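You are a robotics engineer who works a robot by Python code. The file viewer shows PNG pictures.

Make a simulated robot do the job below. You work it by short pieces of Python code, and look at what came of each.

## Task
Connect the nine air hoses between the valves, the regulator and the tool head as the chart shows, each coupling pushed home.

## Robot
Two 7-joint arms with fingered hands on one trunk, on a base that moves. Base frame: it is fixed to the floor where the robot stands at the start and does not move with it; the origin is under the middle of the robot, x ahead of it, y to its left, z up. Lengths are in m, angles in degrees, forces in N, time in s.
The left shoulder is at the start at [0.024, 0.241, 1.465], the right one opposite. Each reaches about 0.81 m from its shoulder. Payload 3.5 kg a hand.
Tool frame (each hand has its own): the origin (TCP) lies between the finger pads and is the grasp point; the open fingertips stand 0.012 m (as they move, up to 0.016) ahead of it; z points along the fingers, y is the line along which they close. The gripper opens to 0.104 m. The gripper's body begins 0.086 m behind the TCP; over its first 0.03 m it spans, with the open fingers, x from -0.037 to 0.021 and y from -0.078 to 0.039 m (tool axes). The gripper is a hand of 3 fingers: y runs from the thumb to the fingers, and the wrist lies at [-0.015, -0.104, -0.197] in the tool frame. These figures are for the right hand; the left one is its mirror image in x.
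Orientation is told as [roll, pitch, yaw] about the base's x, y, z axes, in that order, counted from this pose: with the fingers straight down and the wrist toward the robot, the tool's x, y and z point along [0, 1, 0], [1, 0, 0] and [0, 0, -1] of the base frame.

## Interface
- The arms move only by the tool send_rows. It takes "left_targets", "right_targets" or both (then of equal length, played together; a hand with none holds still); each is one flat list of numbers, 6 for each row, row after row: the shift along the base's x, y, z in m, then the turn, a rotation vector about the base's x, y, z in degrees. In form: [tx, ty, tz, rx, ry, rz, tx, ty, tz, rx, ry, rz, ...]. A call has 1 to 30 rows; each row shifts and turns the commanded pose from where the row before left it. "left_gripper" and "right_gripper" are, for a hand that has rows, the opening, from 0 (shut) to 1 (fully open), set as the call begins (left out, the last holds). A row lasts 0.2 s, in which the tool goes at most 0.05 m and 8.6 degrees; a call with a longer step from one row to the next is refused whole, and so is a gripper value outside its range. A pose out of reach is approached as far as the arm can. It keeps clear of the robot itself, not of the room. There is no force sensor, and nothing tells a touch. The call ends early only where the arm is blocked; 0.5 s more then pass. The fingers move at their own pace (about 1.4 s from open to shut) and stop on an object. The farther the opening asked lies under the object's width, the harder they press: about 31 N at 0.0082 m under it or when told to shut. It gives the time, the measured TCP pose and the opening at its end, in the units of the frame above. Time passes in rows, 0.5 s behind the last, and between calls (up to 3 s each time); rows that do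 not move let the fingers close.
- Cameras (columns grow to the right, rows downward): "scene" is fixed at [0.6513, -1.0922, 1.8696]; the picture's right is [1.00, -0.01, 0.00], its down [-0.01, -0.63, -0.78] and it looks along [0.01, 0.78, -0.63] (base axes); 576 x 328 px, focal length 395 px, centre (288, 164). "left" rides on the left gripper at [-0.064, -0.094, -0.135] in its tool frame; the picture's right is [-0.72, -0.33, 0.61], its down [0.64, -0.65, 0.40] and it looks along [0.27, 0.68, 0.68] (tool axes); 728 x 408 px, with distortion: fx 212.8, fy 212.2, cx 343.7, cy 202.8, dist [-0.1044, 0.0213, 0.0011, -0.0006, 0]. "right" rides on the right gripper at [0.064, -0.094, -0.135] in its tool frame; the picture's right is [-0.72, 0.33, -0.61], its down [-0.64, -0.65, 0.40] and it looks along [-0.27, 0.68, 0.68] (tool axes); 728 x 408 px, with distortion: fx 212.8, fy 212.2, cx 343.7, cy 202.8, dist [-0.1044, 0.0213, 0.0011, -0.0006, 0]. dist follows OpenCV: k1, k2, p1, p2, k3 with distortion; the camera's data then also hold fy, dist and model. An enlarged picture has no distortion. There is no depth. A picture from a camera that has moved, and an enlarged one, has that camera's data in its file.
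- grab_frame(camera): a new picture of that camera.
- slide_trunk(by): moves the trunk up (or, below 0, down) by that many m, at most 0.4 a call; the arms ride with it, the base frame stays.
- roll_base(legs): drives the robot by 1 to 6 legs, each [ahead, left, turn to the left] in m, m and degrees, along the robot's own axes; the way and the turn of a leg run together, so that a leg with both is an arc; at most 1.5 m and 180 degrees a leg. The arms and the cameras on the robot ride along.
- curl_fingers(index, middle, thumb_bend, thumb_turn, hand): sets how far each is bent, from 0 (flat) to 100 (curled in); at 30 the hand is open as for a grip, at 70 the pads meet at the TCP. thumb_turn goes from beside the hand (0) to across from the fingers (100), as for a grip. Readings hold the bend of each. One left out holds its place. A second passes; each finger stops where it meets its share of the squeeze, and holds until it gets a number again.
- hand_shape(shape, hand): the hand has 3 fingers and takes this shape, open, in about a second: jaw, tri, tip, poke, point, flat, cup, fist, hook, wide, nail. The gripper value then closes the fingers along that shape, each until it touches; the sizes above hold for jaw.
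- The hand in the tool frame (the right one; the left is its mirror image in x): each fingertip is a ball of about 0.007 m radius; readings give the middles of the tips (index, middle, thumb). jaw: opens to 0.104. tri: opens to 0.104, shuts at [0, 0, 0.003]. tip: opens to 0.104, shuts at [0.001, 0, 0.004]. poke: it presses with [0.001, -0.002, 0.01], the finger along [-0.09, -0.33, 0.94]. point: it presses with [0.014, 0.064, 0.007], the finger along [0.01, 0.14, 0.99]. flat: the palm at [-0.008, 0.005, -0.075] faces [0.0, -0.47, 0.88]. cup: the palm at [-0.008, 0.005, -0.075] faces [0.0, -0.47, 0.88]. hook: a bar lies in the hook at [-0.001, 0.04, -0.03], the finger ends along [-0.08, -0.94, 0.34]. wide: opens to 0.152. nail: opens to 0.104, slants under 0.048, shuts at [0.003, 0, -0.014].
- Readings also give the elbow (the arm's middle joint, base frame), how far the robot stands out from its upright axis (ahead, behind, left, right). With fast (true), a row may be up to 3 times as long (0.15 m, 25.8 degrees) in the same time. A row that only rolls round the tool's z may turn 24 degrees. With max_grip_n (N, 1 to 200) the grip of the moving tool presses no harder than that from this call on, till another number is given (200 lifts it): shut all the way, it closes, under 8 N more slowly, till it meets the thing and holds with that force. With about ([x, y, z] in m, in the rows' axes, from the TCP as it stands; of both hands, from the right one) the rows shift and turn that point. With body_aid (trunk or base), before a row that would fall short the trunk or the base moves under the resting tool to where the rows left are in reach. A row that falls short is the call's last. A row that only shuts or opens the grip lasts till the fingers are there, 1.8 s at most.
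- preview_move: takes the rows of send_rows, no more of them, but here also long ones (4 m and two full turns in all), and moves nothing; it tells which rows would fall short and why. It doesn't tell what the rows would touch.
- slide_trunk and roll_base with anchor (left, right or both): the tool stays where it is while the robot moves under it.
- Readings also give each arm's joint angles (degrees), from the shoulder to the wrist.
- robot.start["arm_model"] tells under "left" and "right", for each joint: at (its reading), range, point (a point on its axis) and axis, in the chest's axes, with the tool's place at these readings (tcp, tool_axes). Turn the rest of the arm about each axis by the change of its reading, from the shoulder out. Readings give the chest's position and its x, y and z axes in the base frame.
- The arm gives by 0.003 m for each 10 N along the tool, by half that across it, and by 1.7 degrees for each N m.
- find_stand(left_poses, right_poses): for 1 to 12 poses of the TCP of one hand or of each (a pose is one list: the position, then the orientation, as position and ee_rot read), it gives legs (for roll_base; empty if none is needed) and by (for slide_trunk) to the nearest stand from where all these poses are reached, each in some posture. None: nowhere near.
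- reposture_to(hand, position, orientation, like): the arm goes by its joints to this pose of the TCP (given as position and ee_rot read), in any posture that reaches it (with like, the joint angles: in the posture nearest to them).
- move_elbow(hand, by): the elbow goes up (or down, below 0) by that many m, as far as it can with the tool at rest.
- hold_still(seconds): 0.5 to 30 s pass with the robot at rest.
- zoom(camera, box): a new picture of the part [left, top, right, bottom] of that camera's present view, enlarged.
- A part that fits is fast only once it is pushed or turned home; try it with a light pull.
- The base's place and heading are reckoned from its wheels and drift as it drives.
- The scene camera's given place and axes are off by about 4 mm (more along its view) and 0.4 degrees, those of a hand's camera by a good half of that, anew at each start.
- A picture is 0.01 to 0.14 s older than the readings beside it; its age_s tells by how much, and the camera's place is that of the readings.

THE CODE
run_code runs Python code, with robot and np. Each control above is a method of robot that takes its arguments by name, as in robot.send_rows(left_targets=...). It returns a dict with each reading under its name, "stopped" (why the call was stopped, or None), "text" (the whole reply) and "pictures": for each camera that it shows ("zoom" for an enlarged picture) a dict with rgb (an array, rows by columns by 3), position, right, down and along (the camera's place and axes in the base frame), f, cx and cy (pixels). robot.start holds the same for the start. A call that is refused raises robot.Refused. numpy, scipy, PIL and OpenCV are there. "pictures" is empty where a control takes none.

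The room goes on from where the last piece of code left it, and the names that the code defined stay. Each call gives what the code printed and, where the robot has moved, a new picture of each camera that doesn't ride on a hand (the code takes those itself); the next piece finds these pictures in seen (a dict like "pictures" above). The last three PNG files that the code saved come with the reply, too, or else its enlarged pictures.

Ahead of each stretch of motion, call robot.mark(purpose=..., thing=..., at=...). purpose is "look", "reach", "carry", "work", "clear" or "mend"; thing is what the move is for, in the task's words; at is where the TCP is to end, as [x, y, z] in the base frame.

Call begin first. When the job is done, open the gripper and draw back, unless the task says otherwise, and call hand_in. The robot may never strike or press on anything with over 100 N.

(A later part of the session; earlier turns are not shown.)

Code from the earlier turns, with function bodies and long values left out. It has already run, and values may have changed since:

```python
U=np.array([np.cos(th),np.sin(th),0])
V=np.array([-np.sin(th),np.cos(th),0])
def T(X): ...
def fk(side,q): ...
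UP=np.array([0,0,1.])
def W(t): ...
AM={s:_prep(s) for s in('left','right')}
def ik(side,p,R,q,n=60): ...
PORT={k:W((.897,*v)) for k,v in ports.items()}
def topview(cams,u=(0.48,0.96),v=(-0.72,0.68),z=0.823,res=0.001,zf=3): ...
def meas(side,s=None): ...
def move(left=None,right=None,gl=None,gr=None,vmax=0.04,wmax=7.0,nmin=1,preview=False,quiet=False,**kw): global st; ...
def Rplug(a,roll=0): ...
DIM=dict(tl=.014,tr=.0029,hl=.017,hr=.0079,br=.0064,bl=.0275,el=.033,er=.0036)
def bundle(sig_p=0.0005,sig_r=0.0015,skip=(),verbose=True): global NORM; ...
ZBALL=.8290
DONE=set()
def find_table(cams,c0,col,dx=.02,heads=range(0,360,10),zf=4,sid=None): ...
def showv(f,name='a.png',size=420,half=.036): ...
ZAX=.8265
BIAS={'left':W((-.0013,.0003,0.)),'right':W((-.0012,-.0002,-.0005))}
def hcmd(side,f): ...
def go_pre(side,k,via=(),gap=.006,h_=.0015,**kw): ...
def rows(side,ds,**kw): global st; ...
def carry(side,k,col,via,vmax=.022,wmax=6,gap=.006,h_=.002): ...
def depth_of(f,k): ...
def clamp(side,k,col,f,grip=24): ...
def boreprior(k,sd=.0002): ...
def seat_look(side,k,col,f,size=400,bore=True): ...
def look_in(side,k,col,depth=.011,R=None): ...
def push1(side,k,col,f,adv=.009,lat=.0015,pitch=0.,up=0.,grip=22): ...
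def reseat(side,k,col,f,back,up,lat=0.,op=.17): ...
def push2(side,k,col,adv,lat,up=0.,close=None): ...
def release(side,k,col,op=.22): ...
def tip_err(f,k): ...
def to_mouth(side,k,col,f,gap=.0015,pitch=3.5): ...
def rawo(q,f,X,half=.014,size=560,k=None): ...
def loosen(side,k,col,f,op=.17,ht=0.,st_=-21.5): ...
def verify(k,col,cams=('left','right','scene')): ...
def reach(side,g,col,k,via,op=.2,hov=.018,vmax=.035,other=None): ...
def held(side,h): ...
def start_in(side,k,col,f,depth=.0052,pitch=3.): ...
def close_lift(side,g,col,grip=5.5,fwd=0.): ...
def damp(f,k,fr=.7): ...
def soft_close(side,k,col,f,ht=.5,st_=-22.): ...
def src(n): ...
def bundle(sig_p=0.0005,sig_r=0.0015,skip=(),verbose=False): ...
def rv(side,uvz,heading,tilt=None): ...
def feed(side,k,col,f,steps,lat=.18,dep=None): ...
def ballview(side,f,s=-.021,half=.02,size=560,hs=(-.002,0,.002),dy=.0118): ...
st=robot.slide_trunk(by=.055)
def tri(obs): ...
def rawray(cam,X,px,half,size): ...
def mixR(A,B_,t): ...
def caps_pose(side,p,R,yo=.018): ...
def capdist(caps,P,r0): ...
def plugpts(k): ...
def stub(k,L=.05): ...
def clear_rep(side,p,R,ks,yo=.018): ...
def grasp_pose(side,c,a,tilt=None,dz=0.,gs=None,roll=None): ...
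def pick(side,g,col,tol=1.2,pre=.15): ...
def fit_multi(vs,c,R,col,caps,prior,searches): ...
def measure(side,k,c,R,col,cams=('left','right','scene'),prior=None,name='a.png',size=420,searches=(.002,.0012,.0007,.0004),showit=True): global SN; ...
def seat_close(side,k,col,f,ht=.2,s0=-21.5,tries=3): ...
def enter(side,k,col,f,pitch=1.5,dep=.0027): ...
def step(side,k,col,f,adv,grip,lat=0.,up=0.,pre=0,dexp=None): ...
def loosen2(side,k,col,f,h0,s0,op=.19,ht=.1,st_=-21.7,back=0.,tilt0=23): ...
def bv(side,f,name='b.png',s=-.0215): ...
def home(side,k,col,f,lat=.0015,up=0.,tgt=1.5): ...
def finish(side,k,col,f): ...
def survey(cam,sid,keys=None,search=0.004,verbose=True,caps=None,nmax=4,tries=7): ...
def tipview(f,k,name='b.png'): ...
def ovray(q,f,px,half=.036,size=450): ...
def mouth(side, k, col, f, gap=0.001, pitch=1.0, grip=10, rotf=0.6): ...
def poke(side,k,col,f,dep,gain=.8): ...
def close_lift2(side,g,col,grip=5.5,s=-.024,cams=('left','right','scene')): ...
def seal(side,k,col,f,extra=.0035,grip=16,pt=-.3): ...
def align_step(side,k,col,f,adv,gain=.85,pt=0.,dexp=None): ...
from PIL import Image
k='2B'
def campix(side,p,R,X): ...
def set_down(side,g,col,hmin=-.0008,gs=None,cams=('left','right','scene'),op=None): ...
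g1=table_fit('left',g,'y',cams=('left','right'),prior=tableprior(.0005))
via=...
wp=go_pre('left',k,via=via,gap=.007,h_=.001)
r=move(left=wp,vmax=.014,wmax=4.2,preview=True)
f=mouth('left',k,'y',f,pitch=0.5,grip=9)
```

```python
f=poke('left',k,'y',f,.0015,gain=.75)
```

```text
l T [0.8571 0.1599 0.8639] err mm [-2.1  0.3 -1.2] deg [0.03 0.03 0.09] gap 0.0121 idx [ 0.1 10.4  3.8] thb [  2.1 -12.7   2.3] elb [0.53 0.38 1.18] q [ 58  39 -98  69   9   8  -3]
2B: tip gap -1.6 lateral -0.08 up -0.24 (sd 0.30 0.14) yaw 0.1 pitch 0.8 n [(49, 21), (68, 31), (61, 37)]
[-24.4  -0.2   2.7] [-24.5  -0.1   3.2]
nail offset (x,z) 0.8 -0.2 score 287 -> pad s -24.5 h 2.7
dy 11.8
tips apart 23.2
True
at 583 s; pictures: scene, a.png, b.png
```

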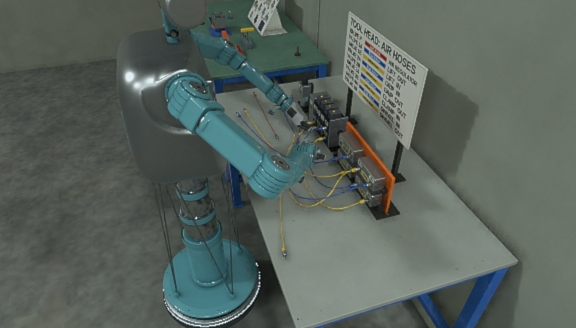

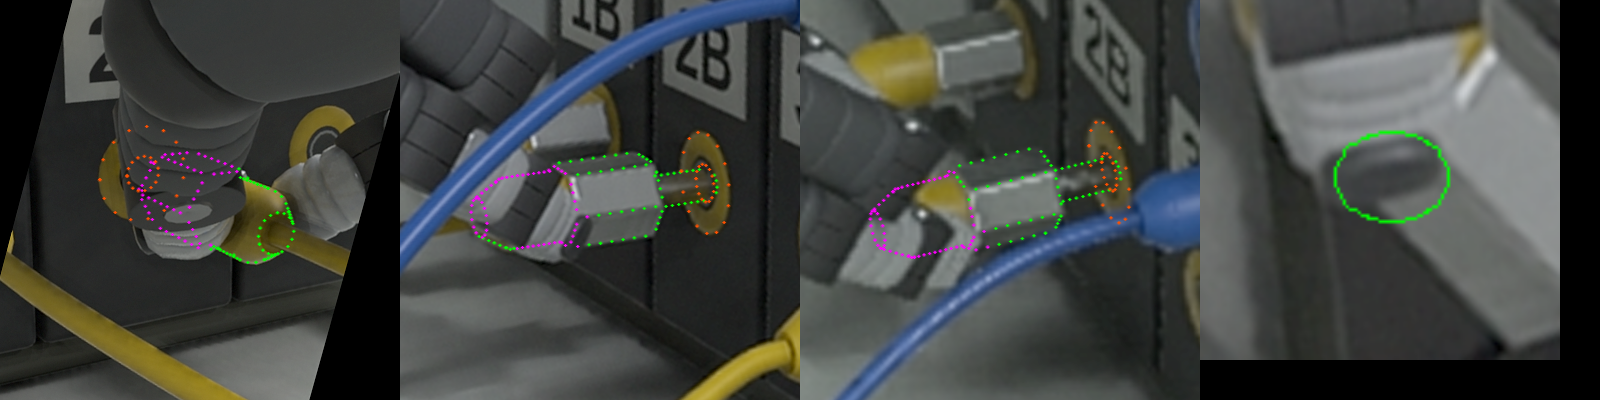

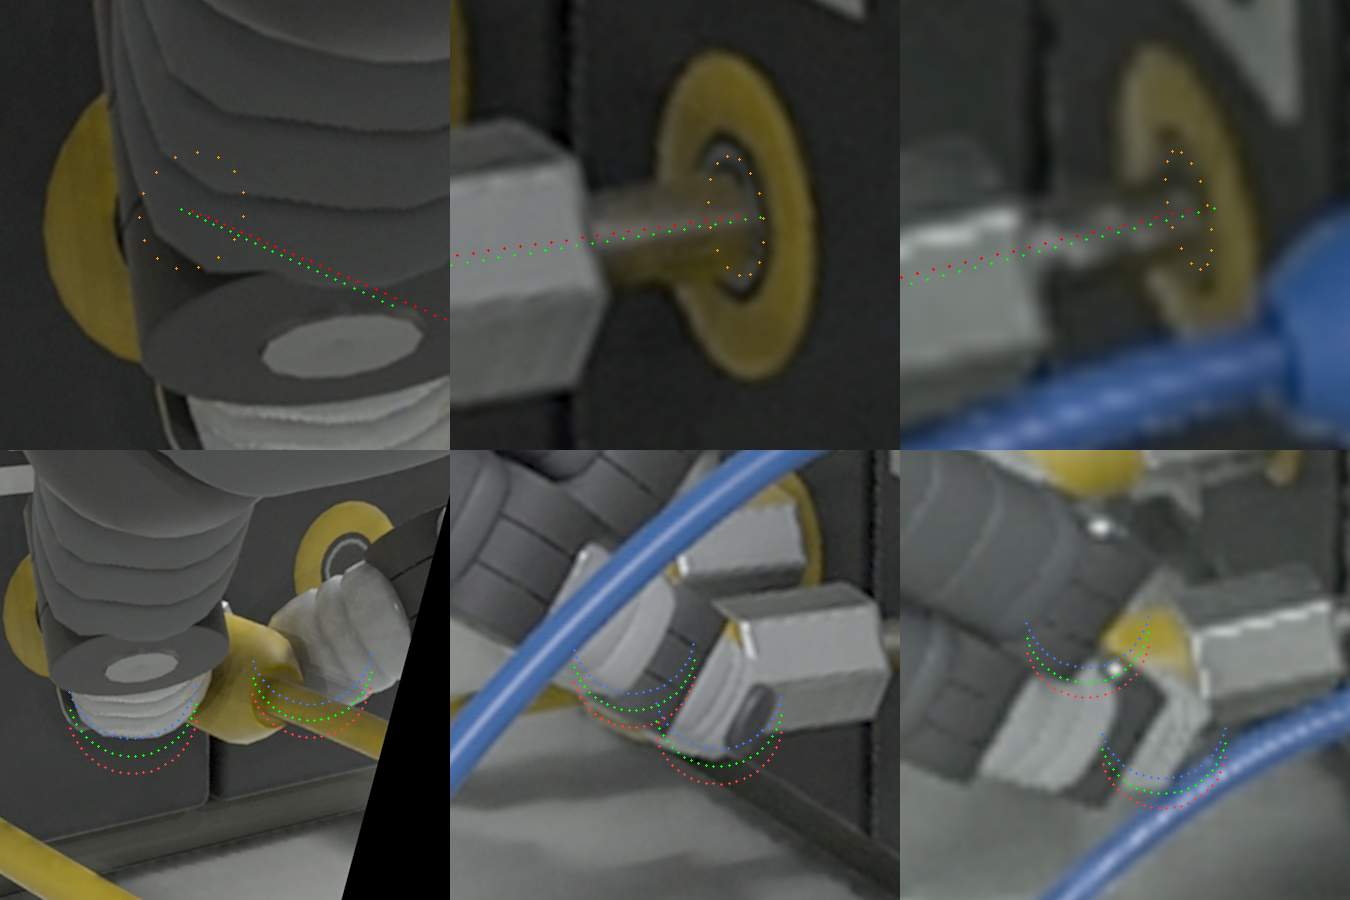

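```python
f=seal('left',k,'y',f,pt=.1)
```

```text
up 0.4 lat 0.0
l T [0.8567 0.1611 0.8655] err mm [-3.9  1.4 -0. ] deg [0.03 0.03 0.09] gap 0.0121 idx [ 0.1 10.4  3.8] thb [  2.1 -12.7   2.3] elb [0.53 0.38 1.18] q [ 58  39 -98  69   9   8  -2]
l T [0.8604 0.1612 0.8647] err mm [-3.7  1.  -1. ] deg [-0.07  0.04  0.09] gap 0.0106 idx [-1.2 10.5  4. ] thb [ -0.4 -12.3   2.5] elb [0.54 0.37 1.18] q [ 59  39 -99  68   9   9  -2]
2B: tip gap -3.8 lateral -0.12 up 0.02 (sd 0.18 0.10) yaw -0.3 pitch 0.5 n [(43, 12), (62, 37), (61, 37)]
[-23.5   0.5   2.6] [-21.8   0.2   3.4]
nail offset (x,z) 0.6 -0.4 score 325 -> pad s -23.6 h 3.1
dy 11.8
tips apart 22.9
depth 3.8 True
at 584 s; pictures: scene, a.png, b.png
```

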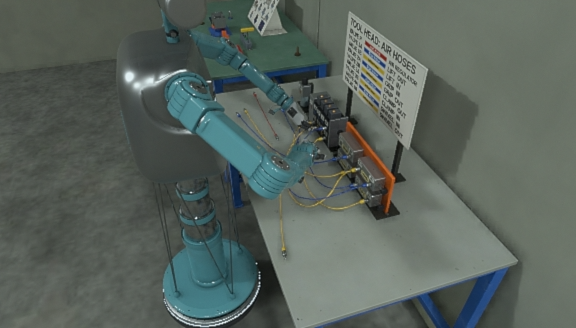

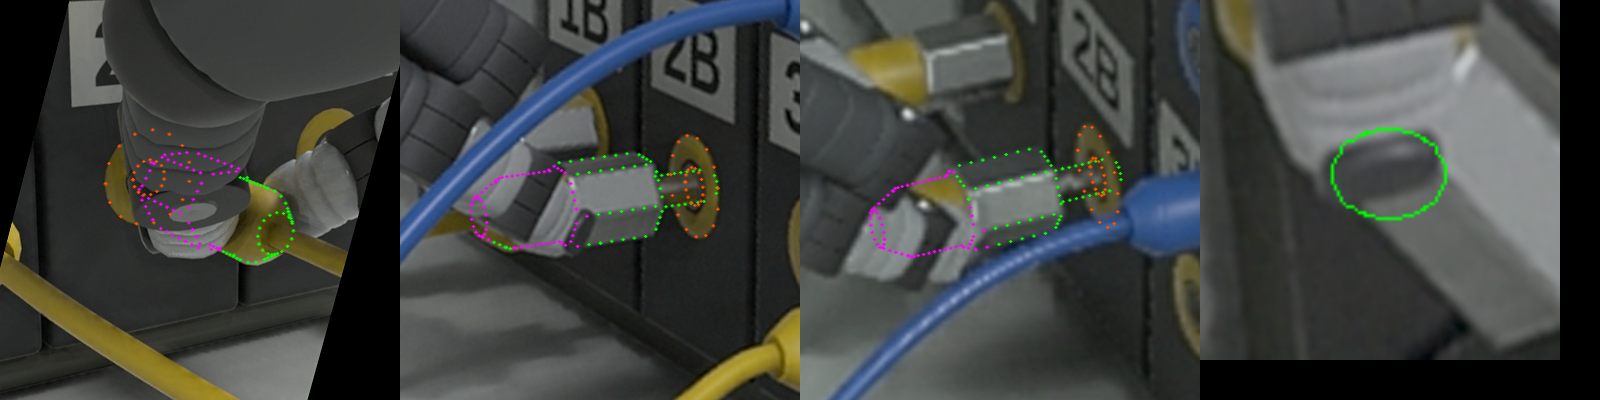

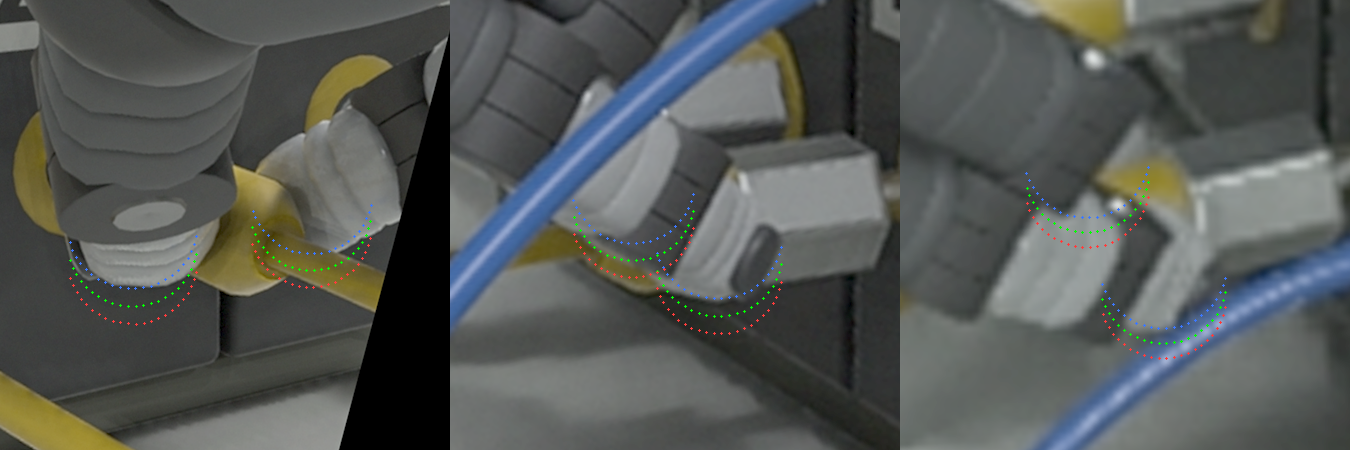

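```python
f=align_step('left',k,'y',f,adv=.0025,gain=.5)
```

```text
up 0.2 lat -0.1
l T [0.8626 0.1612 0.8652] err mm [-4.1  0.9 -0.7] deg [-0.06  0.24 -0.01] gap 0.0103 idx [-1.  10.5  3. ] thb [  0.7 -11.    1.2] elb [0.54 0.38 1.18] q [ 59  38 -99  68   9  10  -2]
2B: tip gap -6.1 lateral -0.00 up 0.02 (sd 0.20 0.12) yaw -0.7 pitch 0.0 n [(44, 9), (69, 29), (62, 40)]
[-23.8  -0.1   1.2] [-21.6   0.1   3.2]
nail offset (x,z) 1.0 -0.8 score 303 -> pad s -23.7 h 3.8
dy 11.8
tips apart 21.6
depth 6.1 True
at 585 s; pictures: scene, a.png, b.png
```

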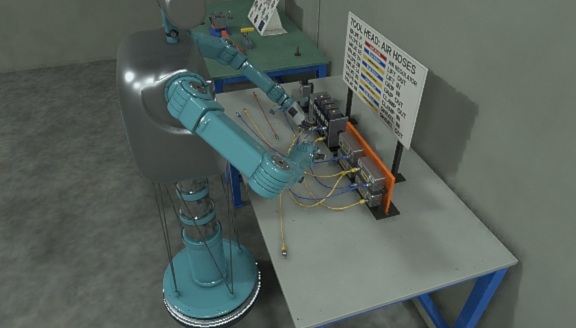

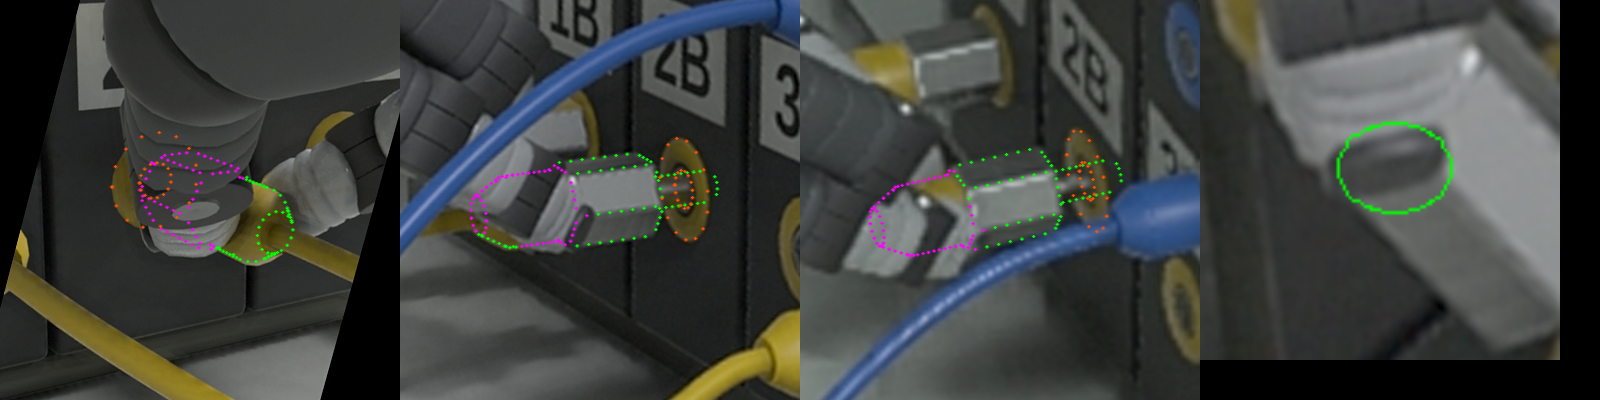

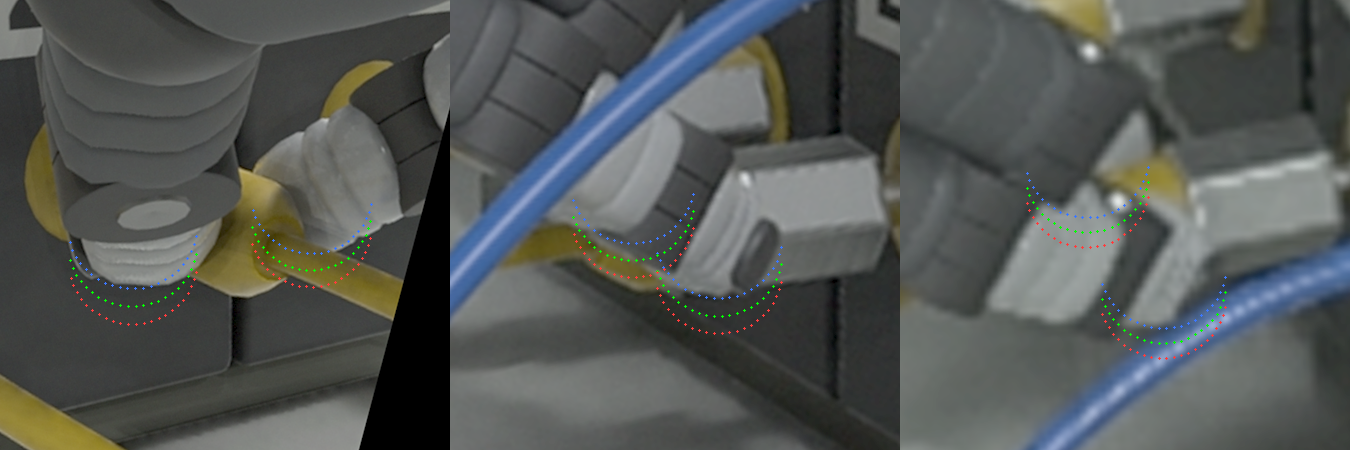

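```python
rows('left',[NORM*.0026-UP*.0002])
f=seat_look('left',k,'y',dict(c=PORT[k]+NORM*(.0083-DIM['tl']),R=Rplug(NORM,np.arctan2(f['R'][2,1],f['R'][2,2])))); bv('left',f,s=-.023); print('depth %.1f'%(depth_of(f,k)*1000),held('left',None))
```

```text
l T [0.8637 0.1611 0.8658] err mm [-5.6  0.7  0.1] deg [-0.06  0.24 -0.11] gap 0.0104 idx [-1.  10.5  3. ] thb [  0.7 -11.    1.2] elb [0.54 0.38 1.18] q [  59   38 -100   67    9   10   -2]
2B: tip gap -7.9 lateral -0.05 up 0.12 (sd 0.20 0.12) yaw -0.7 pitch 0.1 n [(43, 16), (71, 35), (65, 35)]
[-24.3   0.6   2.8] [-20.8   0.1   3. ]
nail offset (x,z) 1.2 0.2 score 304 -> pad s -23.6 h 3.8
dy 11.8
tips apart 21.6
depth 7.9 True
at 586 s; pictures: scene, a.png, b.png
```

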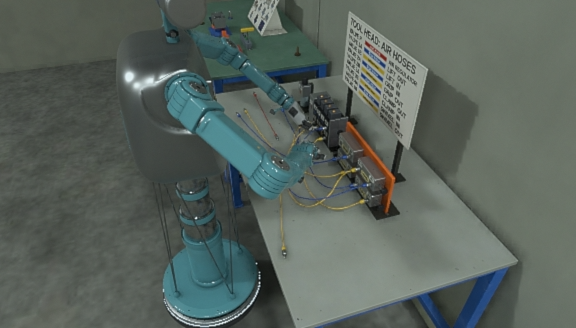

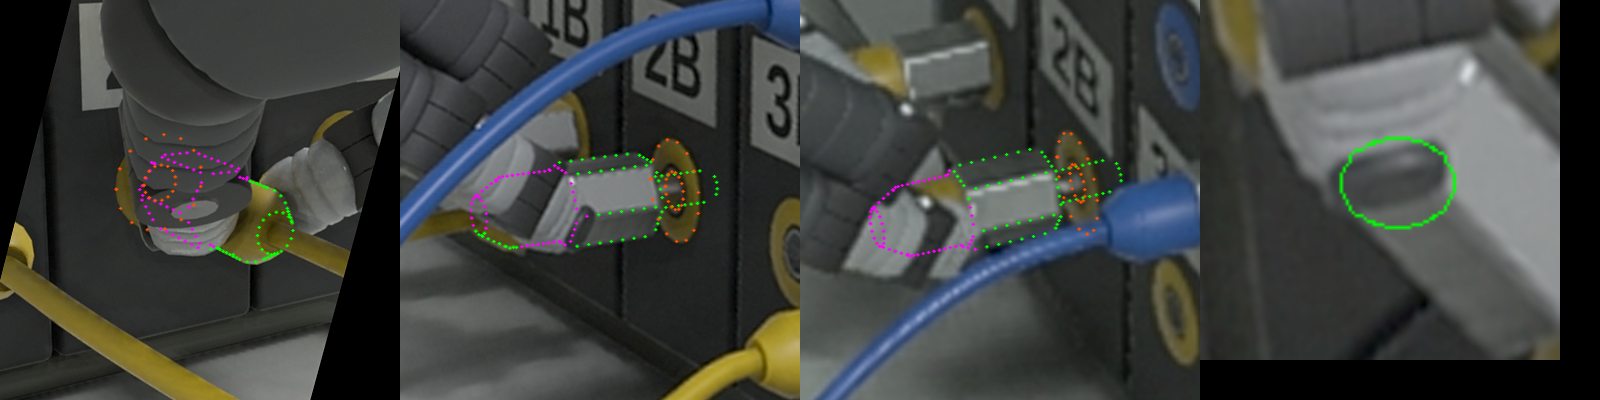

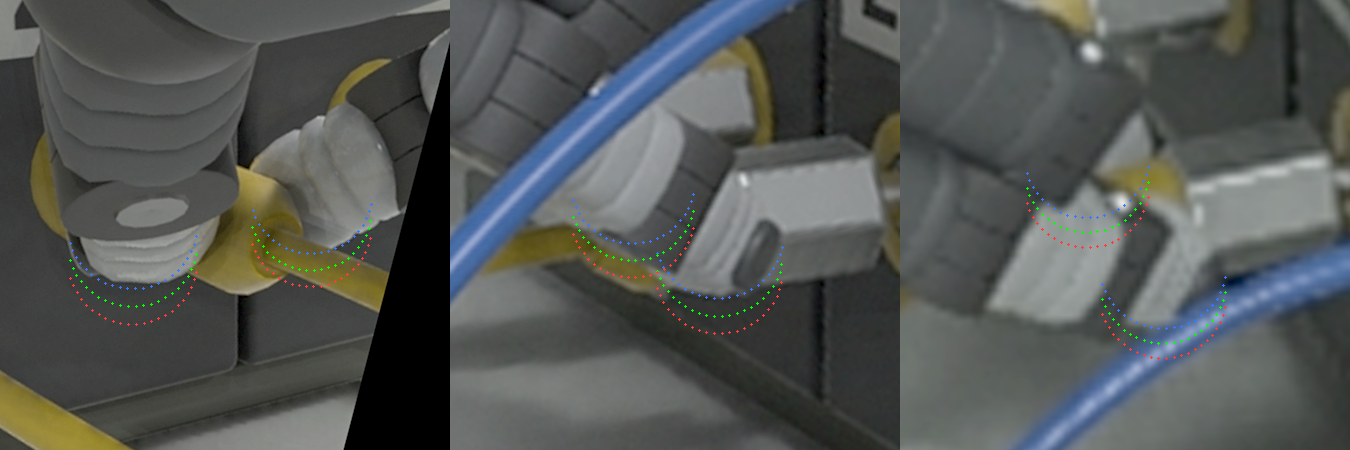

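```python
def relook(side,k,col,f,d,s=-.023):
    f=seat_look(side,k,col,dict(c=PORT[k]+NORM*(d-DIM['tl']),R=Rplug(NORM,np.arctan2(f['R'][2,1],f['R'][2,2])))); bv(side,f,s=s); print('depth %.1f'%(depth_of(f,k)*1000),held(side,None)); return f
def lower_pads(side,k,col,f,down,back=.0015,lat=0.,op=.165):
    d=depth_of(f,k)
    rows(side,[-NORM*back])
    rows(side,[np.zeros(3),-UP*down*.6+V*lat*.6,-UP*down*.4+V*lat*.4],**{side+'_gripper':op},max_grip_n=200)
    return relook(side,k,col,f,d)
f=lower_pads('left',k,'y',f,.0038,back=.0015)
```

```text
l T [0.8634 0.1611 0.866 ] err mm [-4.3  0.7  0.3] deg [-0.06  0.24 -0.01] gap 0.0104 idx [-1.  10.5  3. ] thb [  0.7 -11.    1.2] elb [0.54 0.37 1.18] q [ 59  38 -99  67   9  10  -2]
l T [0.866  0.1619 0.862 ] err mm [-1.8  1.5  0.1] deg [ 0.03  0.03 -0.11] gap 0.0179 idx [-0.7 13.8  4. ] thb [  1.1 -14.6   2.4] elb [0.54 0.37 1.18] q [ 59  38 -99  66   9  10  -2]
2B: tip gap -7.7 lateral -0.10 up 0.20 (sd 0.19 0.12) yaw -1.1 pitch 1.1 n [(55, 27), (55, 32), (58, 35)]
[-21.7   0.3  -0.3] [-22.1  -0.1  -0.3]
nail offset (x,z) 4.4 0.6 score 245 -> pad s -18.4 h 2.6
dy 15.4
tips apart 28.5
depth 7.7 False
at 588 s; pictures: scene, a.png, b.png
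```

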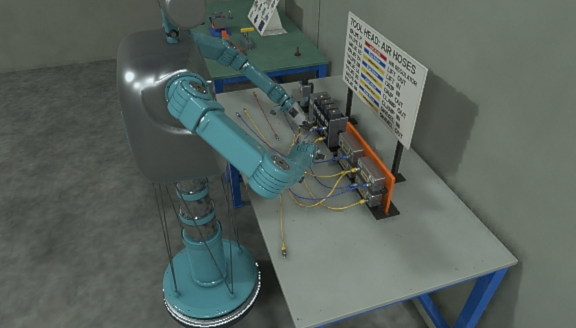

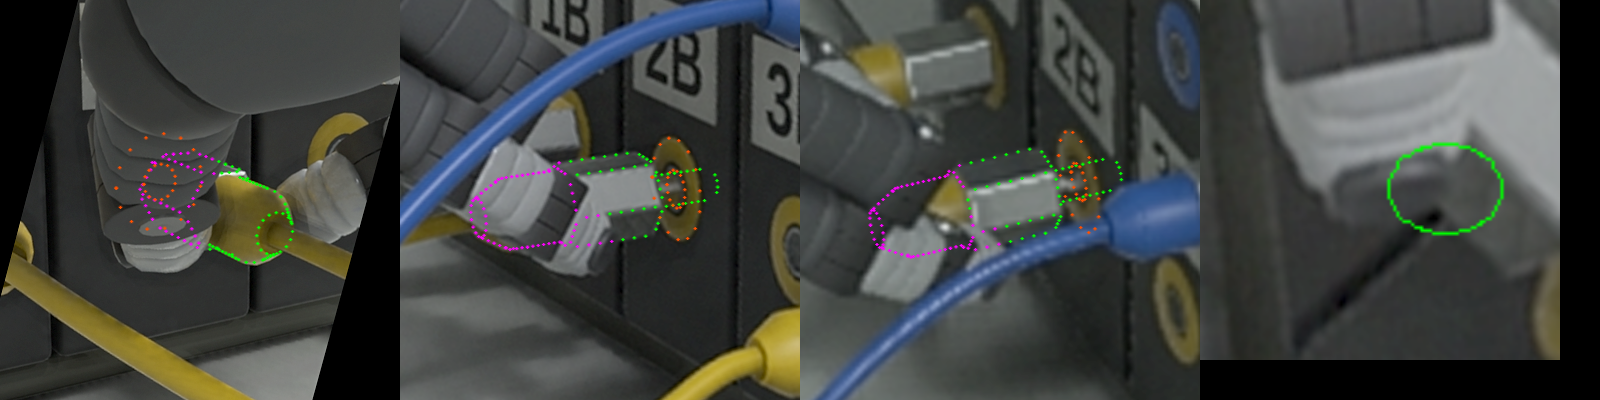

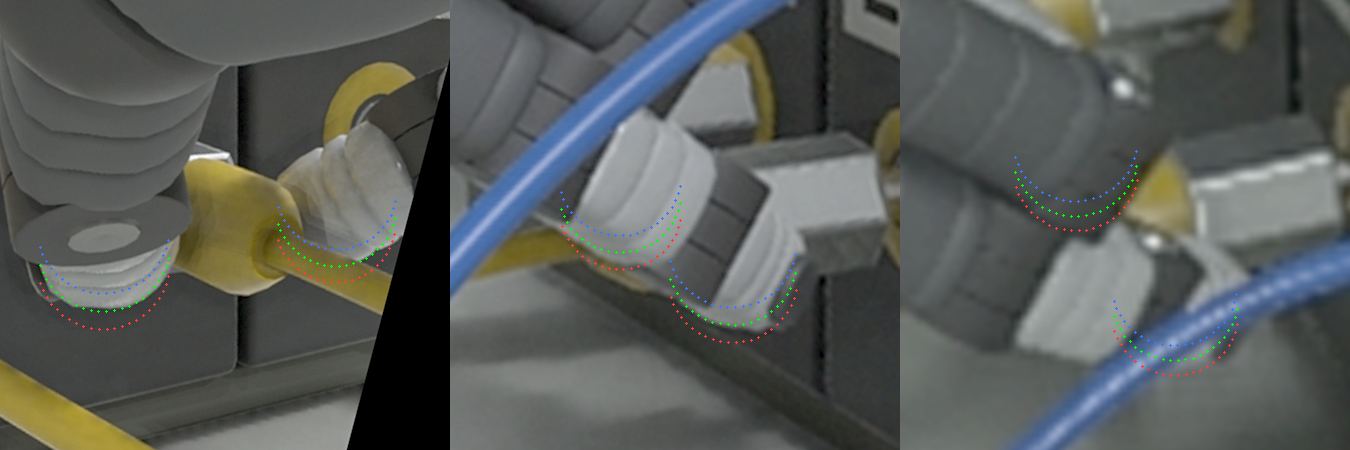

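```python
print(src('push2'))
def shove(side,k,col,f,adv=.012,lat=None,up=.0007,back=0.,grip=22,n=5):
    m=1 if side=='right' else -1; lat=(.003 if side=='right' else .0015) if lat is None else lat
    if back: rows(side,[-NORM*back])
    rows(side,[np.zeros(3),UP*up]+[(NORM*(adv+back)-V*m*lat)/n]*n,**{side+'_gripper':0.},max_grip_n=grip)
    f=look_in(side,k,col,.012); bv(side,f,s=-.022); print('depth %.1f'%(depth_of(f,k)*1000),held(side,None),'cmd+depth %.1f'%(hcmd(side,f)[0]+depth_of(f,k)*1000)); return f
f=shove('left',k,'y',f,adv=.012,lat=.0015,up=.0007,back=.0007)
```

```text
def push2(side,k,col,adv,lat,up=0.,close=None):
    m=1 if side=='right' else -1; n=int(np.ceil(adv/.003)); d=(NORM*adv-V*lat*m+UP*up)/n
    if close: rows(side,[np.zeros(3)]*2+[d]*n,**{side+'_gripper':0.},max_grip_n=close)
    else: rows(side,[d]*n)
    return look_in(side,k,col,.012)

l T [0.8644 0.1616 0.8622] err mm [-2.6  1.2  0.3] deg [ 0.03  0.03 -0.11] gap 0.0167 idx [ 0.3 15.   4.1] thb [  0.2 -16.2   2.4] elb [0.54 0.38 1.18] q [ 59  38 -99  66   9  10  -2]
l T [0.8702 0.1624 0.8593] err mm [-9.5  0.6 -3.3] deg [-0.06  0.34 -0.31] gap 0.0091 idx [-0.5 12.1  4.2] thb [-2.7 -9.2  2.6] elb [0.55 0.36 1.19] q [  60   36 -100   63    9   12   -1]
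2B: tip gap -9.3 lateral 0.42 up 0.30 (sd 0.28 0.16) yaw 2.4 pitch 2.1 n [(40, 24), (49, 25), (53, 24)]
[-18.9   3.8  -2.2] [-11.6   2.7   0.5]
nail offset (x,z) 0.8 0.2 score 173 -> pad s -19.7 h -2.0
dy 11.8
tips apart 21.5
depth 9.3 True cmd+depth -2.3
at 591 s; pictures: scene, a.png, b.png
```

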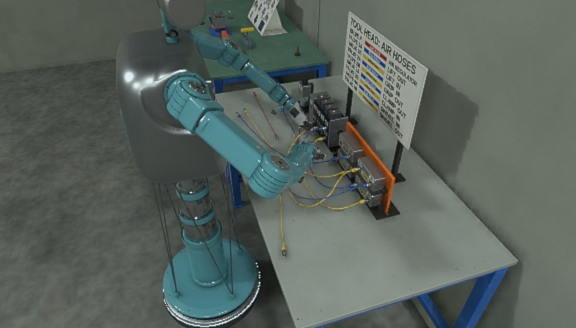

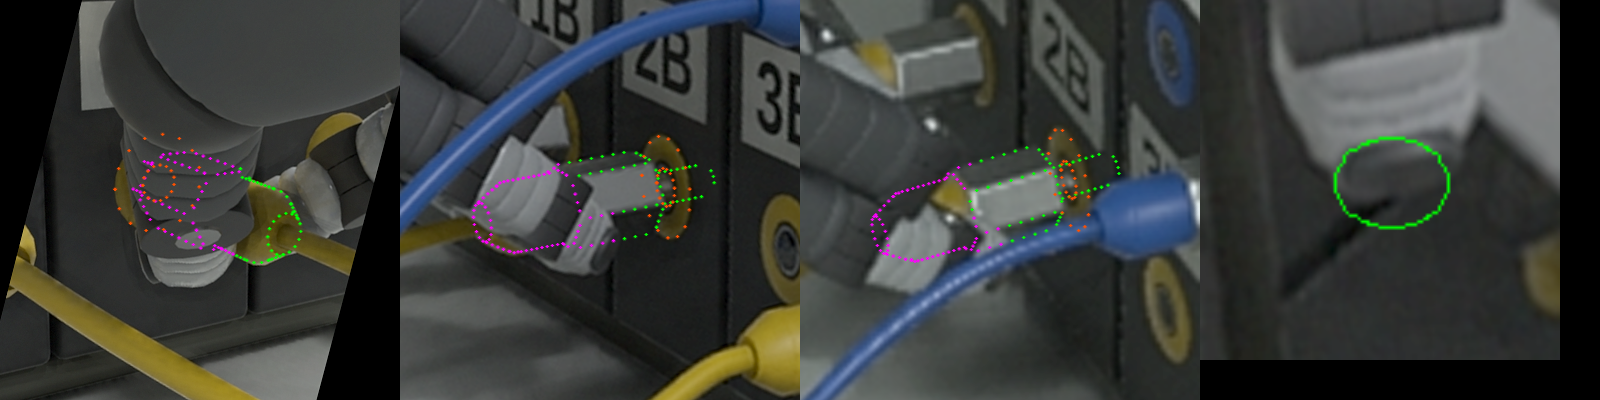

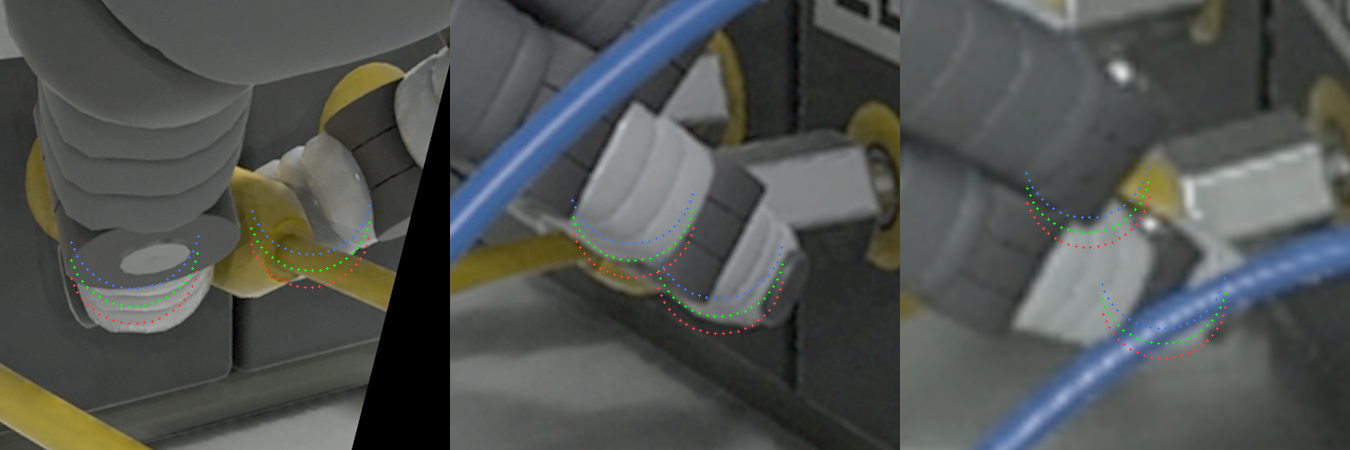

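```python
def nudge(side,k,col,adv,lat,up,n=2):
    d=(NORM*adv+V*lat+UP*up)
    rows(side,[(V*lat+UP*up)*.7+NORM*adv*.3,(V*lat+UP*up)*.3+NORM*adv*.7])
    f=look_in(side,k,col,.012); bv(side,f,s=-.022); print('depth %.1f'%(depth_of(f,k)*1000),held(side,None),'cmd+depth %.1f'%(hcmd(side,f)[0]+depth_of(f,k)*1000)); return f
f=nudge('left',k,'y',.002,.0014,.0024)
```

```text
l T [0.8733 0.1616 0.863 ] err mm [-8.4 -1.7 -2. ] deg [-0.25  0.54 -0.61] gap 0.0091 idx [-0.9 12.5  3.9] thb [-2.7 -9.2  2.6] elb [0.55 0.37 1.18] q [  60   36 -101   63    9   13    0]
2B: tip gap -12.3 lateral 0.36 up -0.02 (sd 0.30 0.15) yaw 1.1 pitch -2.2 n [(34, 17), (50, 27), (53, 31)]
[-19.8   1.4  -0.5] [-12.8   3.6   1.3]
nail offset (x,z) 4.4 -0.8 score 378 -> pad s -17.8 h 2.9
dy 11.8
tips apart 21.8
depth 12.3 True cmd+depth -0.5
at 592 s; pictures: scene, a.png, b.png
```

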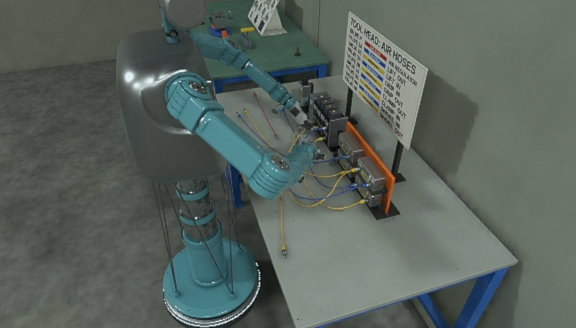

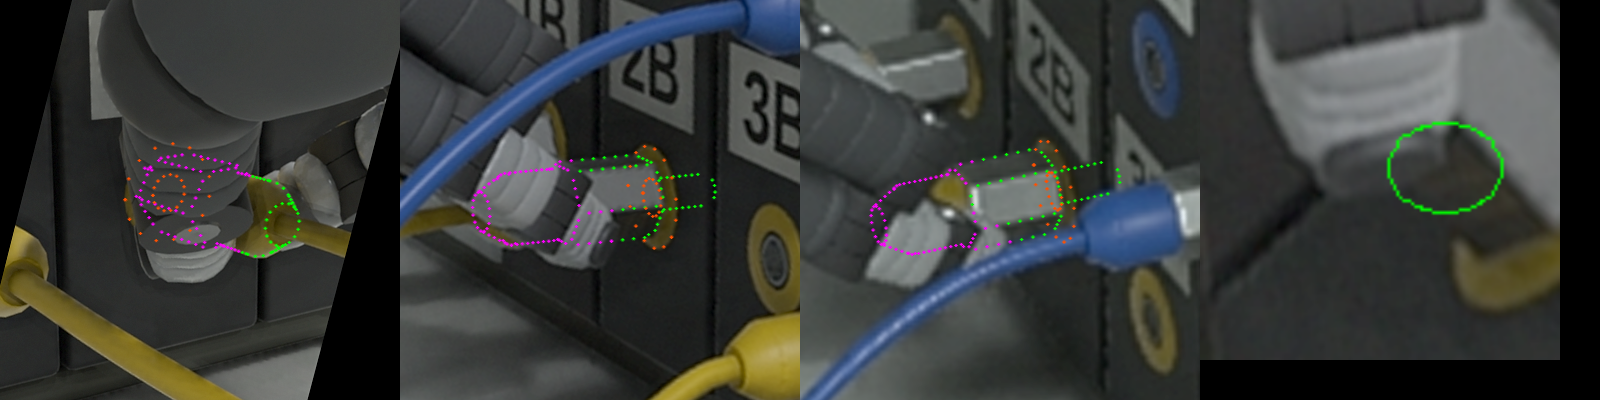

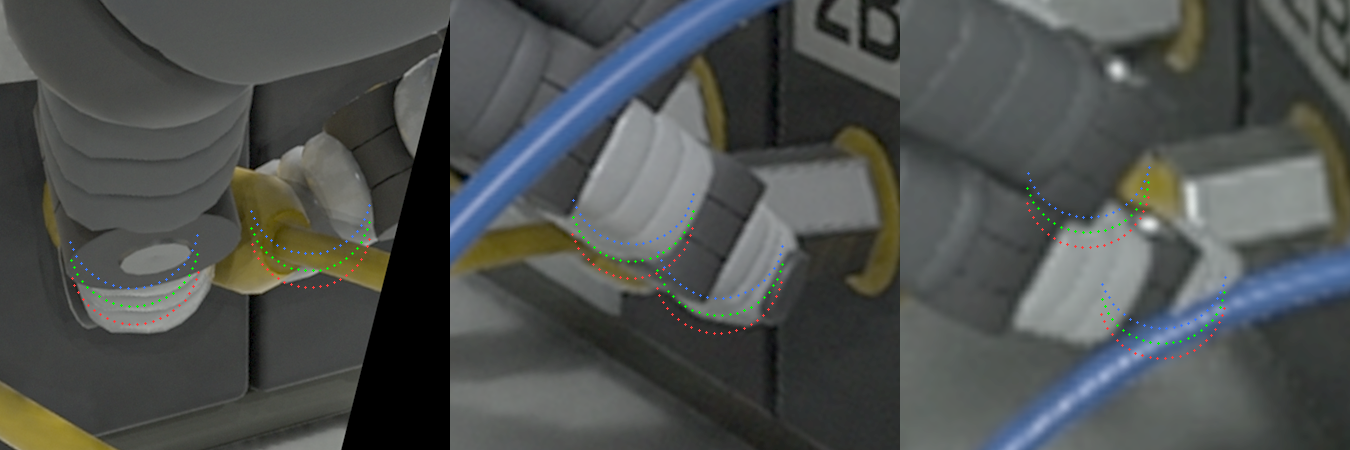

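```python
f=nudge('left',k,'y',.0018,.0003,-.0009)
```

```text
l T [0.8745 0.1615 0.8615] err mm [-9.1 -2.  -2.6] deg [-0.25  0.54 -0.61] gap 0.009 idx [-0.9 12.5  3.9] thb [-2.7 -9.3  1.4] elb [0.55 0.36 1.19] q [  60   36 -101   62    9   13    0]
2B: tip gap -13.6 lateral 0.66 up -0.03 (sd 0.31 0.16) yaw 1.1 pitch -1.2 n [(32, 16), (50, 26), (52, 23)]
[-19.4   0.6  -1.4] [-12.2   3.6   0.9]
nail offset (x,z) 4.2 -1.6 score 311 -> pad s -18.6 h 2.4
dy 11.8
tips apart 22.0
depth 13.6 True cmd+depth 1.4
at 592 s; pictures: scene, a.png, b.png
```

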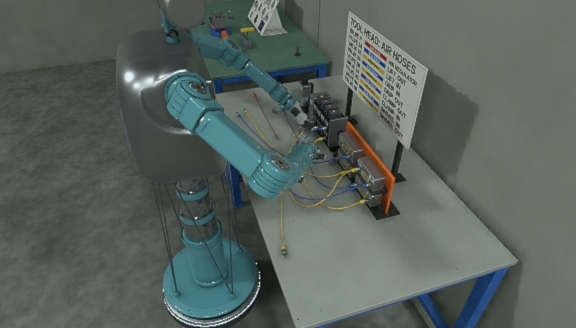

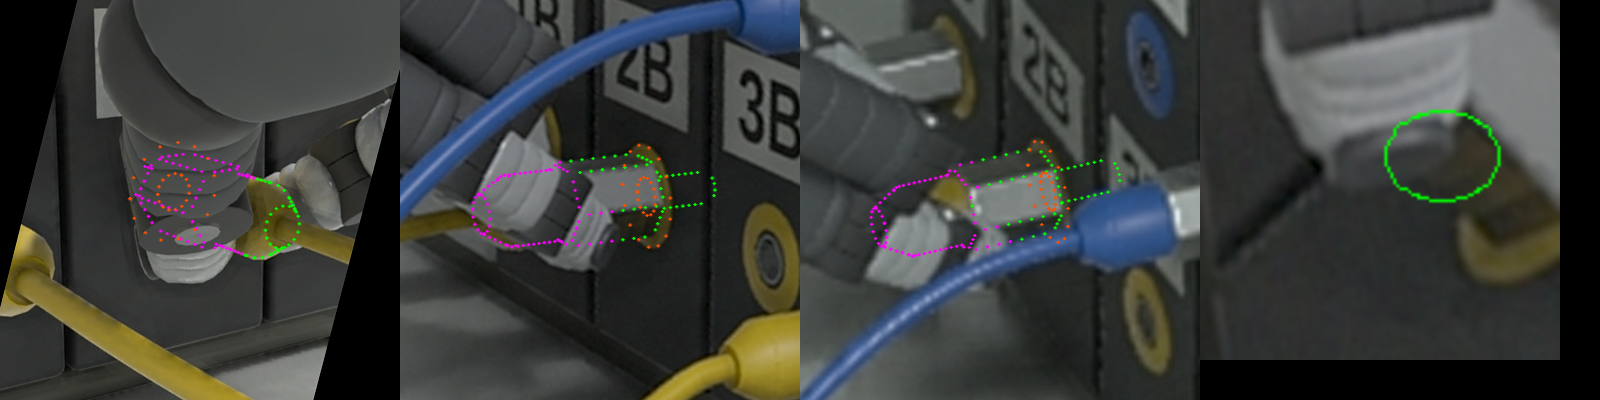

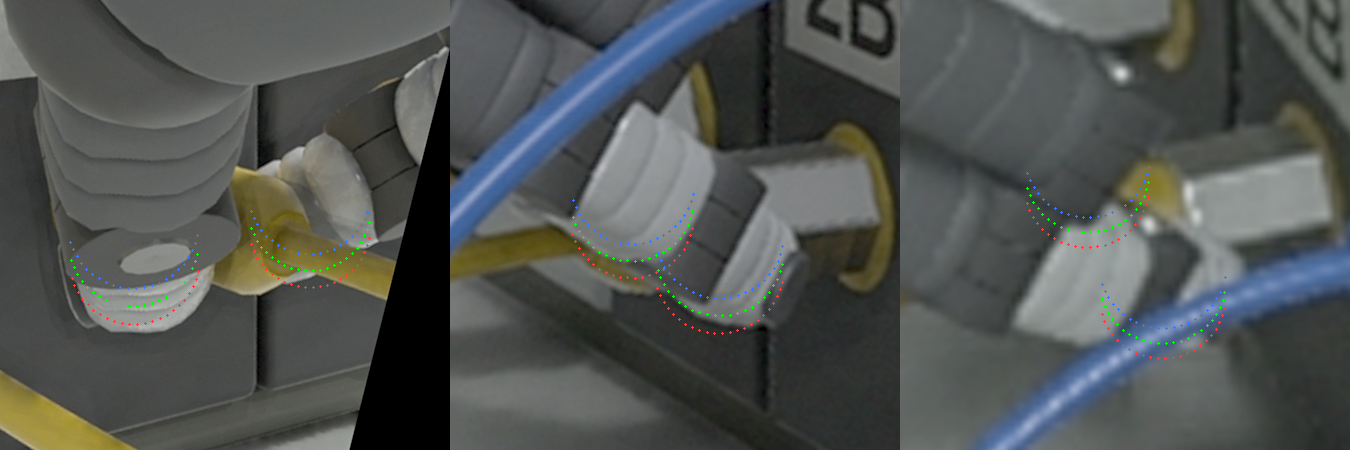

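```python
f,w=finish('left',k,'y',f)
print(DONE, w is not None)
tv=topview(['scene'],u=(0.48,0.96),v=(-0.72,0.68),res=.001,zf=3)
Image.fromarray(tv[0]).save('c.png')
```

```text
l T [0.8724 0.1618 0.8613] err mm [ 1.1  1.8 -2.8] deg [0.03 0.03 0.19] gap 0.008 idx [-0.8 11.   4. ] thb [  0.2 -11.    2.7] elb [0.54 0.37 1.18] q [  59   37 -100   64    9   11   -1]
2B: tip gap -13.6 lateral 0.46 up -0.43 (sd 0.29 0.17) yaw 0.0 pitch -3.2 n [(38, 16), (58, 24), (58, 27)]
[-21.    0.6  -2.5] [-24.5  -0.3  -0.3]
nail offset (x,z) 4.4 -0.8 score 281 -> pad s -19.3 h 1.0
after pull 13.6
{'CLAMP_IN', 'CLAMP_OUT', '4B', 'LIFT_OUT', '1B', 'LIFT_IN', 'SWIVEL_IN', 'GRIP_IN', '2B', 'SWIVEL_OUT', '4A'} True
at 595 s; pictures: scene, a.png, c.png
```

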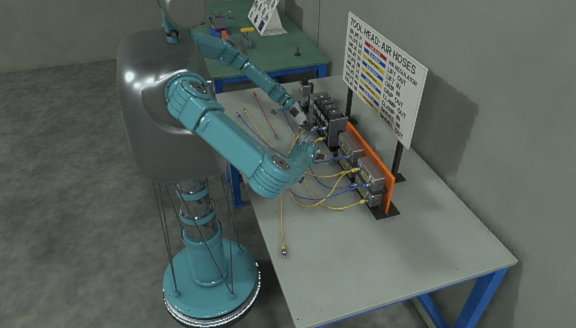

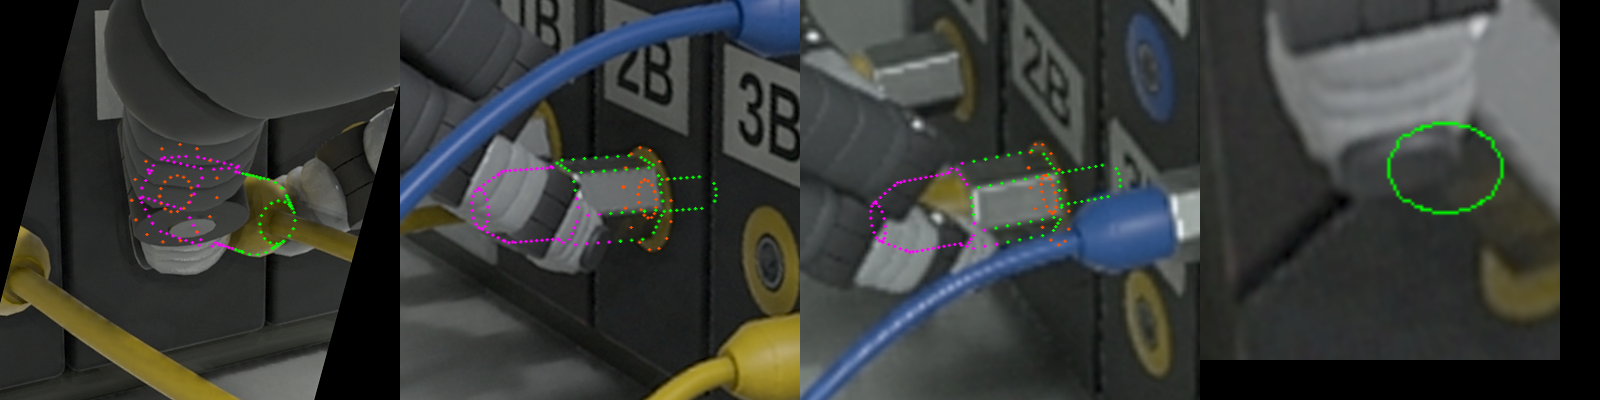

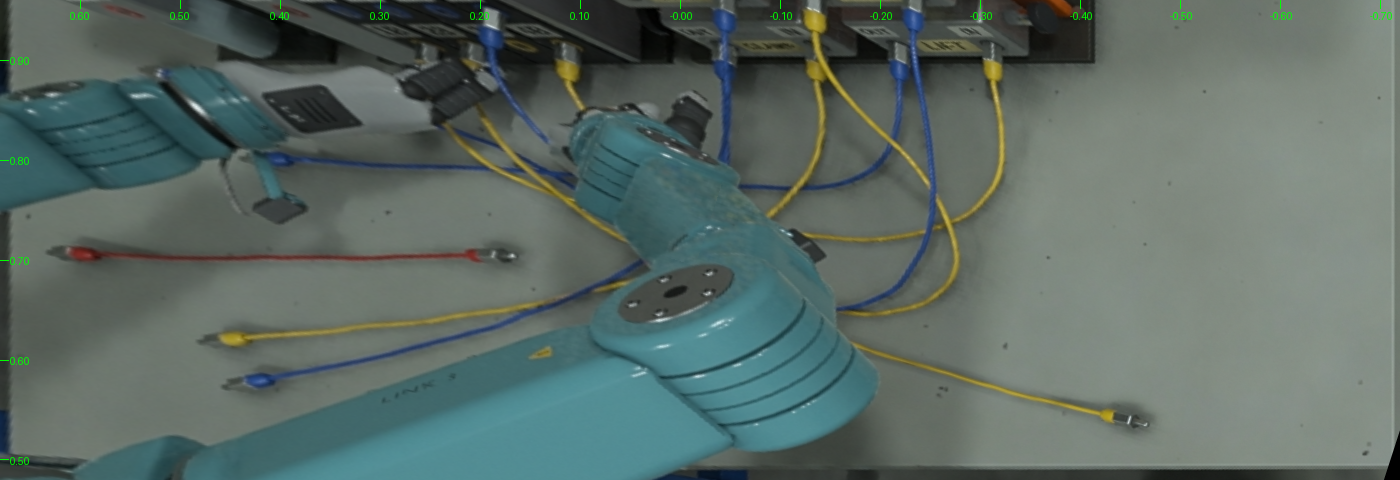

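```python
k='GRIP_OUT'; print(k in PORT, T(PORT[k]))
g=find_table(['scene'],W((.545,-.425,.8275)),'y',dx=.025,heads=range(-130,-60,10),zf=6); showv(g,'a.png',size=450)
pg,Rg=grasp_pose('right',g['c'],g['R'][:,0]); pg=pg-BIAS['right']; print(T(pg),ZAX,ZBALL)
via=[rv('right',(.70,-.25,.98),-20,52),rv('right',(.60,-.37,.93),-70,50)]
lw=[w[0],rv('left',(.835,.165,.92),0,50),rv('left',(.79,.17,.97),-14,55)]
r=move(right=via+[(pg+UP*.03,Rg),(pg+UP*.016,Rg)],left=lw,vmax=.035,preview=True)
for X in (g['c'],PORT[k]-NORM*.02): print(campix('left',*lw[-1],X))
```

```text
True [ 0.8957 -0.0804  0.9371]
coarse 12.4 c [ 0.5384 -0.453   0.8265] head -102.0 pitch -0.5 roll -0.6 n [(125, 60)] sd [0.09 0.35 0.4 ]
[ 0.5445 -0.4265  0.8312] 0.8265 0.829
18 rows; right hand would fall short: row 9, 10, 11, 12, 13, 14, 15, 16, 17, 18 (row 9: the arm would meet the robot's body; short by 0.024 m and 7.0 degrees; another posture of the arm reaches the last pose; with body_aid the robot looks for a place from which the rows are in reach)
left fingertips at the last pose, as now bent (base frame): [[0.706, 0.378, 0.968], [0.665, 0.399, 1.005], [0.704, 0.416, 0.968]]
right fingertips at the last pose, as now bent (base frame): [[0.666, -0.247, 0.845], [0.641, -0.215, 0.884], [0.629, -0.25, 0.845]]
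(array([318.,  31.]), None, 0.78, array([0.67, 0.3 , 0.99]))
(array([333., 192.]), None, 0.43, array([0.67, 0.3 , 0.99]))
at 595 s; pictures: scene, a.png
```

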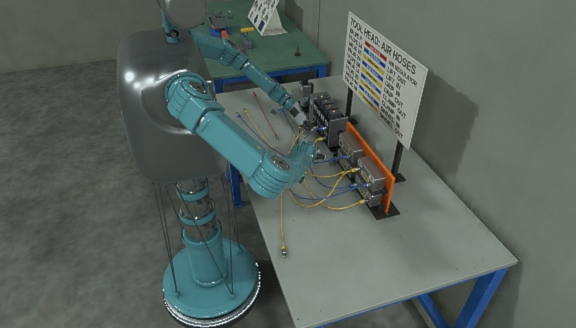

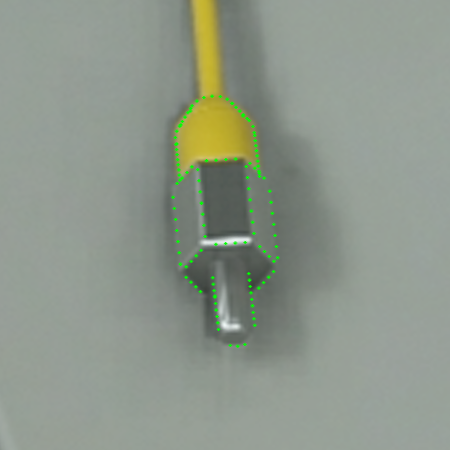

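```python
def chestF(): return np.array(st['chest position']),np.array(st['chest axes']).T
def fkw(side,q):
    c,Rc=chestF(); p,R,pts=fk(side,q); return c+Rc@p,Rc@R,(Rc@pts.T).T+c
def ikw(side,p,R,seed):
    c,Rc=chestF(); q,e,pts=ik(side,Rc.T@(p-c),Rc.T@R,seed); return q,e,(Rc@np.array(pts).T).T+c
q0=np.array(st['right_joint angles']); p_,R_,pts=fkw('right',q0); print(T(p_),T(meas('right')[0]))
print(AM['right'][5].tolist())
tgt=(pg+UP*.06,Rg)
sols=[]
for seed in (q0,[-9,14,-54,100,-61,-91,38],[10,40,-30,110,-48,-91,3],[20,60,-60,120,-100,80,100],[20,20,-60,110,110,90,-140],[0,30,20,110,-30,-90,0],[60,60,-120,120,-130,60,160]):
    q,e,pts=ikw('right',*tgt,seed); print(np.round(q).astype(int),round(e,4),'elbow',T(pts[3]).round(2),'wrist',T(pts[5]).round(2)); sols.append(q)
```

```text
[ 0.7711 -0.1709  0.9799] [ 0.7711 -0.1694  0.9795]
[[-66.0, 170.0], [-23.0, 147.0], [-147.0, 147.0], [2.0, 144.0], [-164.0, 164.0], [-115.0, 115.0], [-172.0, 172.0]]
[ -13  -21   36  137 -162   10   68] 0.3744 elbow [ 0.27 -0.18  1.05] wrist [ 0.48 -0.36  1.12]
[-27  21 -15 122 -50 -81  25] 0.0 elbow [ 0.21 -0.37  1.07] wrist [ 0.47 -0.27  1.03]
[-28  19 -14 122 -51 -79  24] 0.0 elbow [ 0.21 -0.36  1.07] wrist [ 0.47 -0.27  1.03]
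[ -37   -6    0  142 -162   78  170] 0.4045 elbow [ 0.16 -0.24  1.08] wrist [ 0.44 -0.26  1.11]
[ -23   32  -25  122  135   90 -146] 0.0 elbow [ 0.24 -0.42  1.08] wrist [ 0.47 -0.27  1.03]
[-29  12  -9 122 -54 -73  19] 0.0 elbow [ 0.2  -0.33  1.06] wrist [ 0.47 -0.27  1.03]
[ -47   21   -2  142 -162   78  170] 0.3545 elbow [ 0.14 -0.38  1.13] wrist [ 0.4 -0.3  1.1]
at 595 s; pictures: none, as the robot has not moved
```

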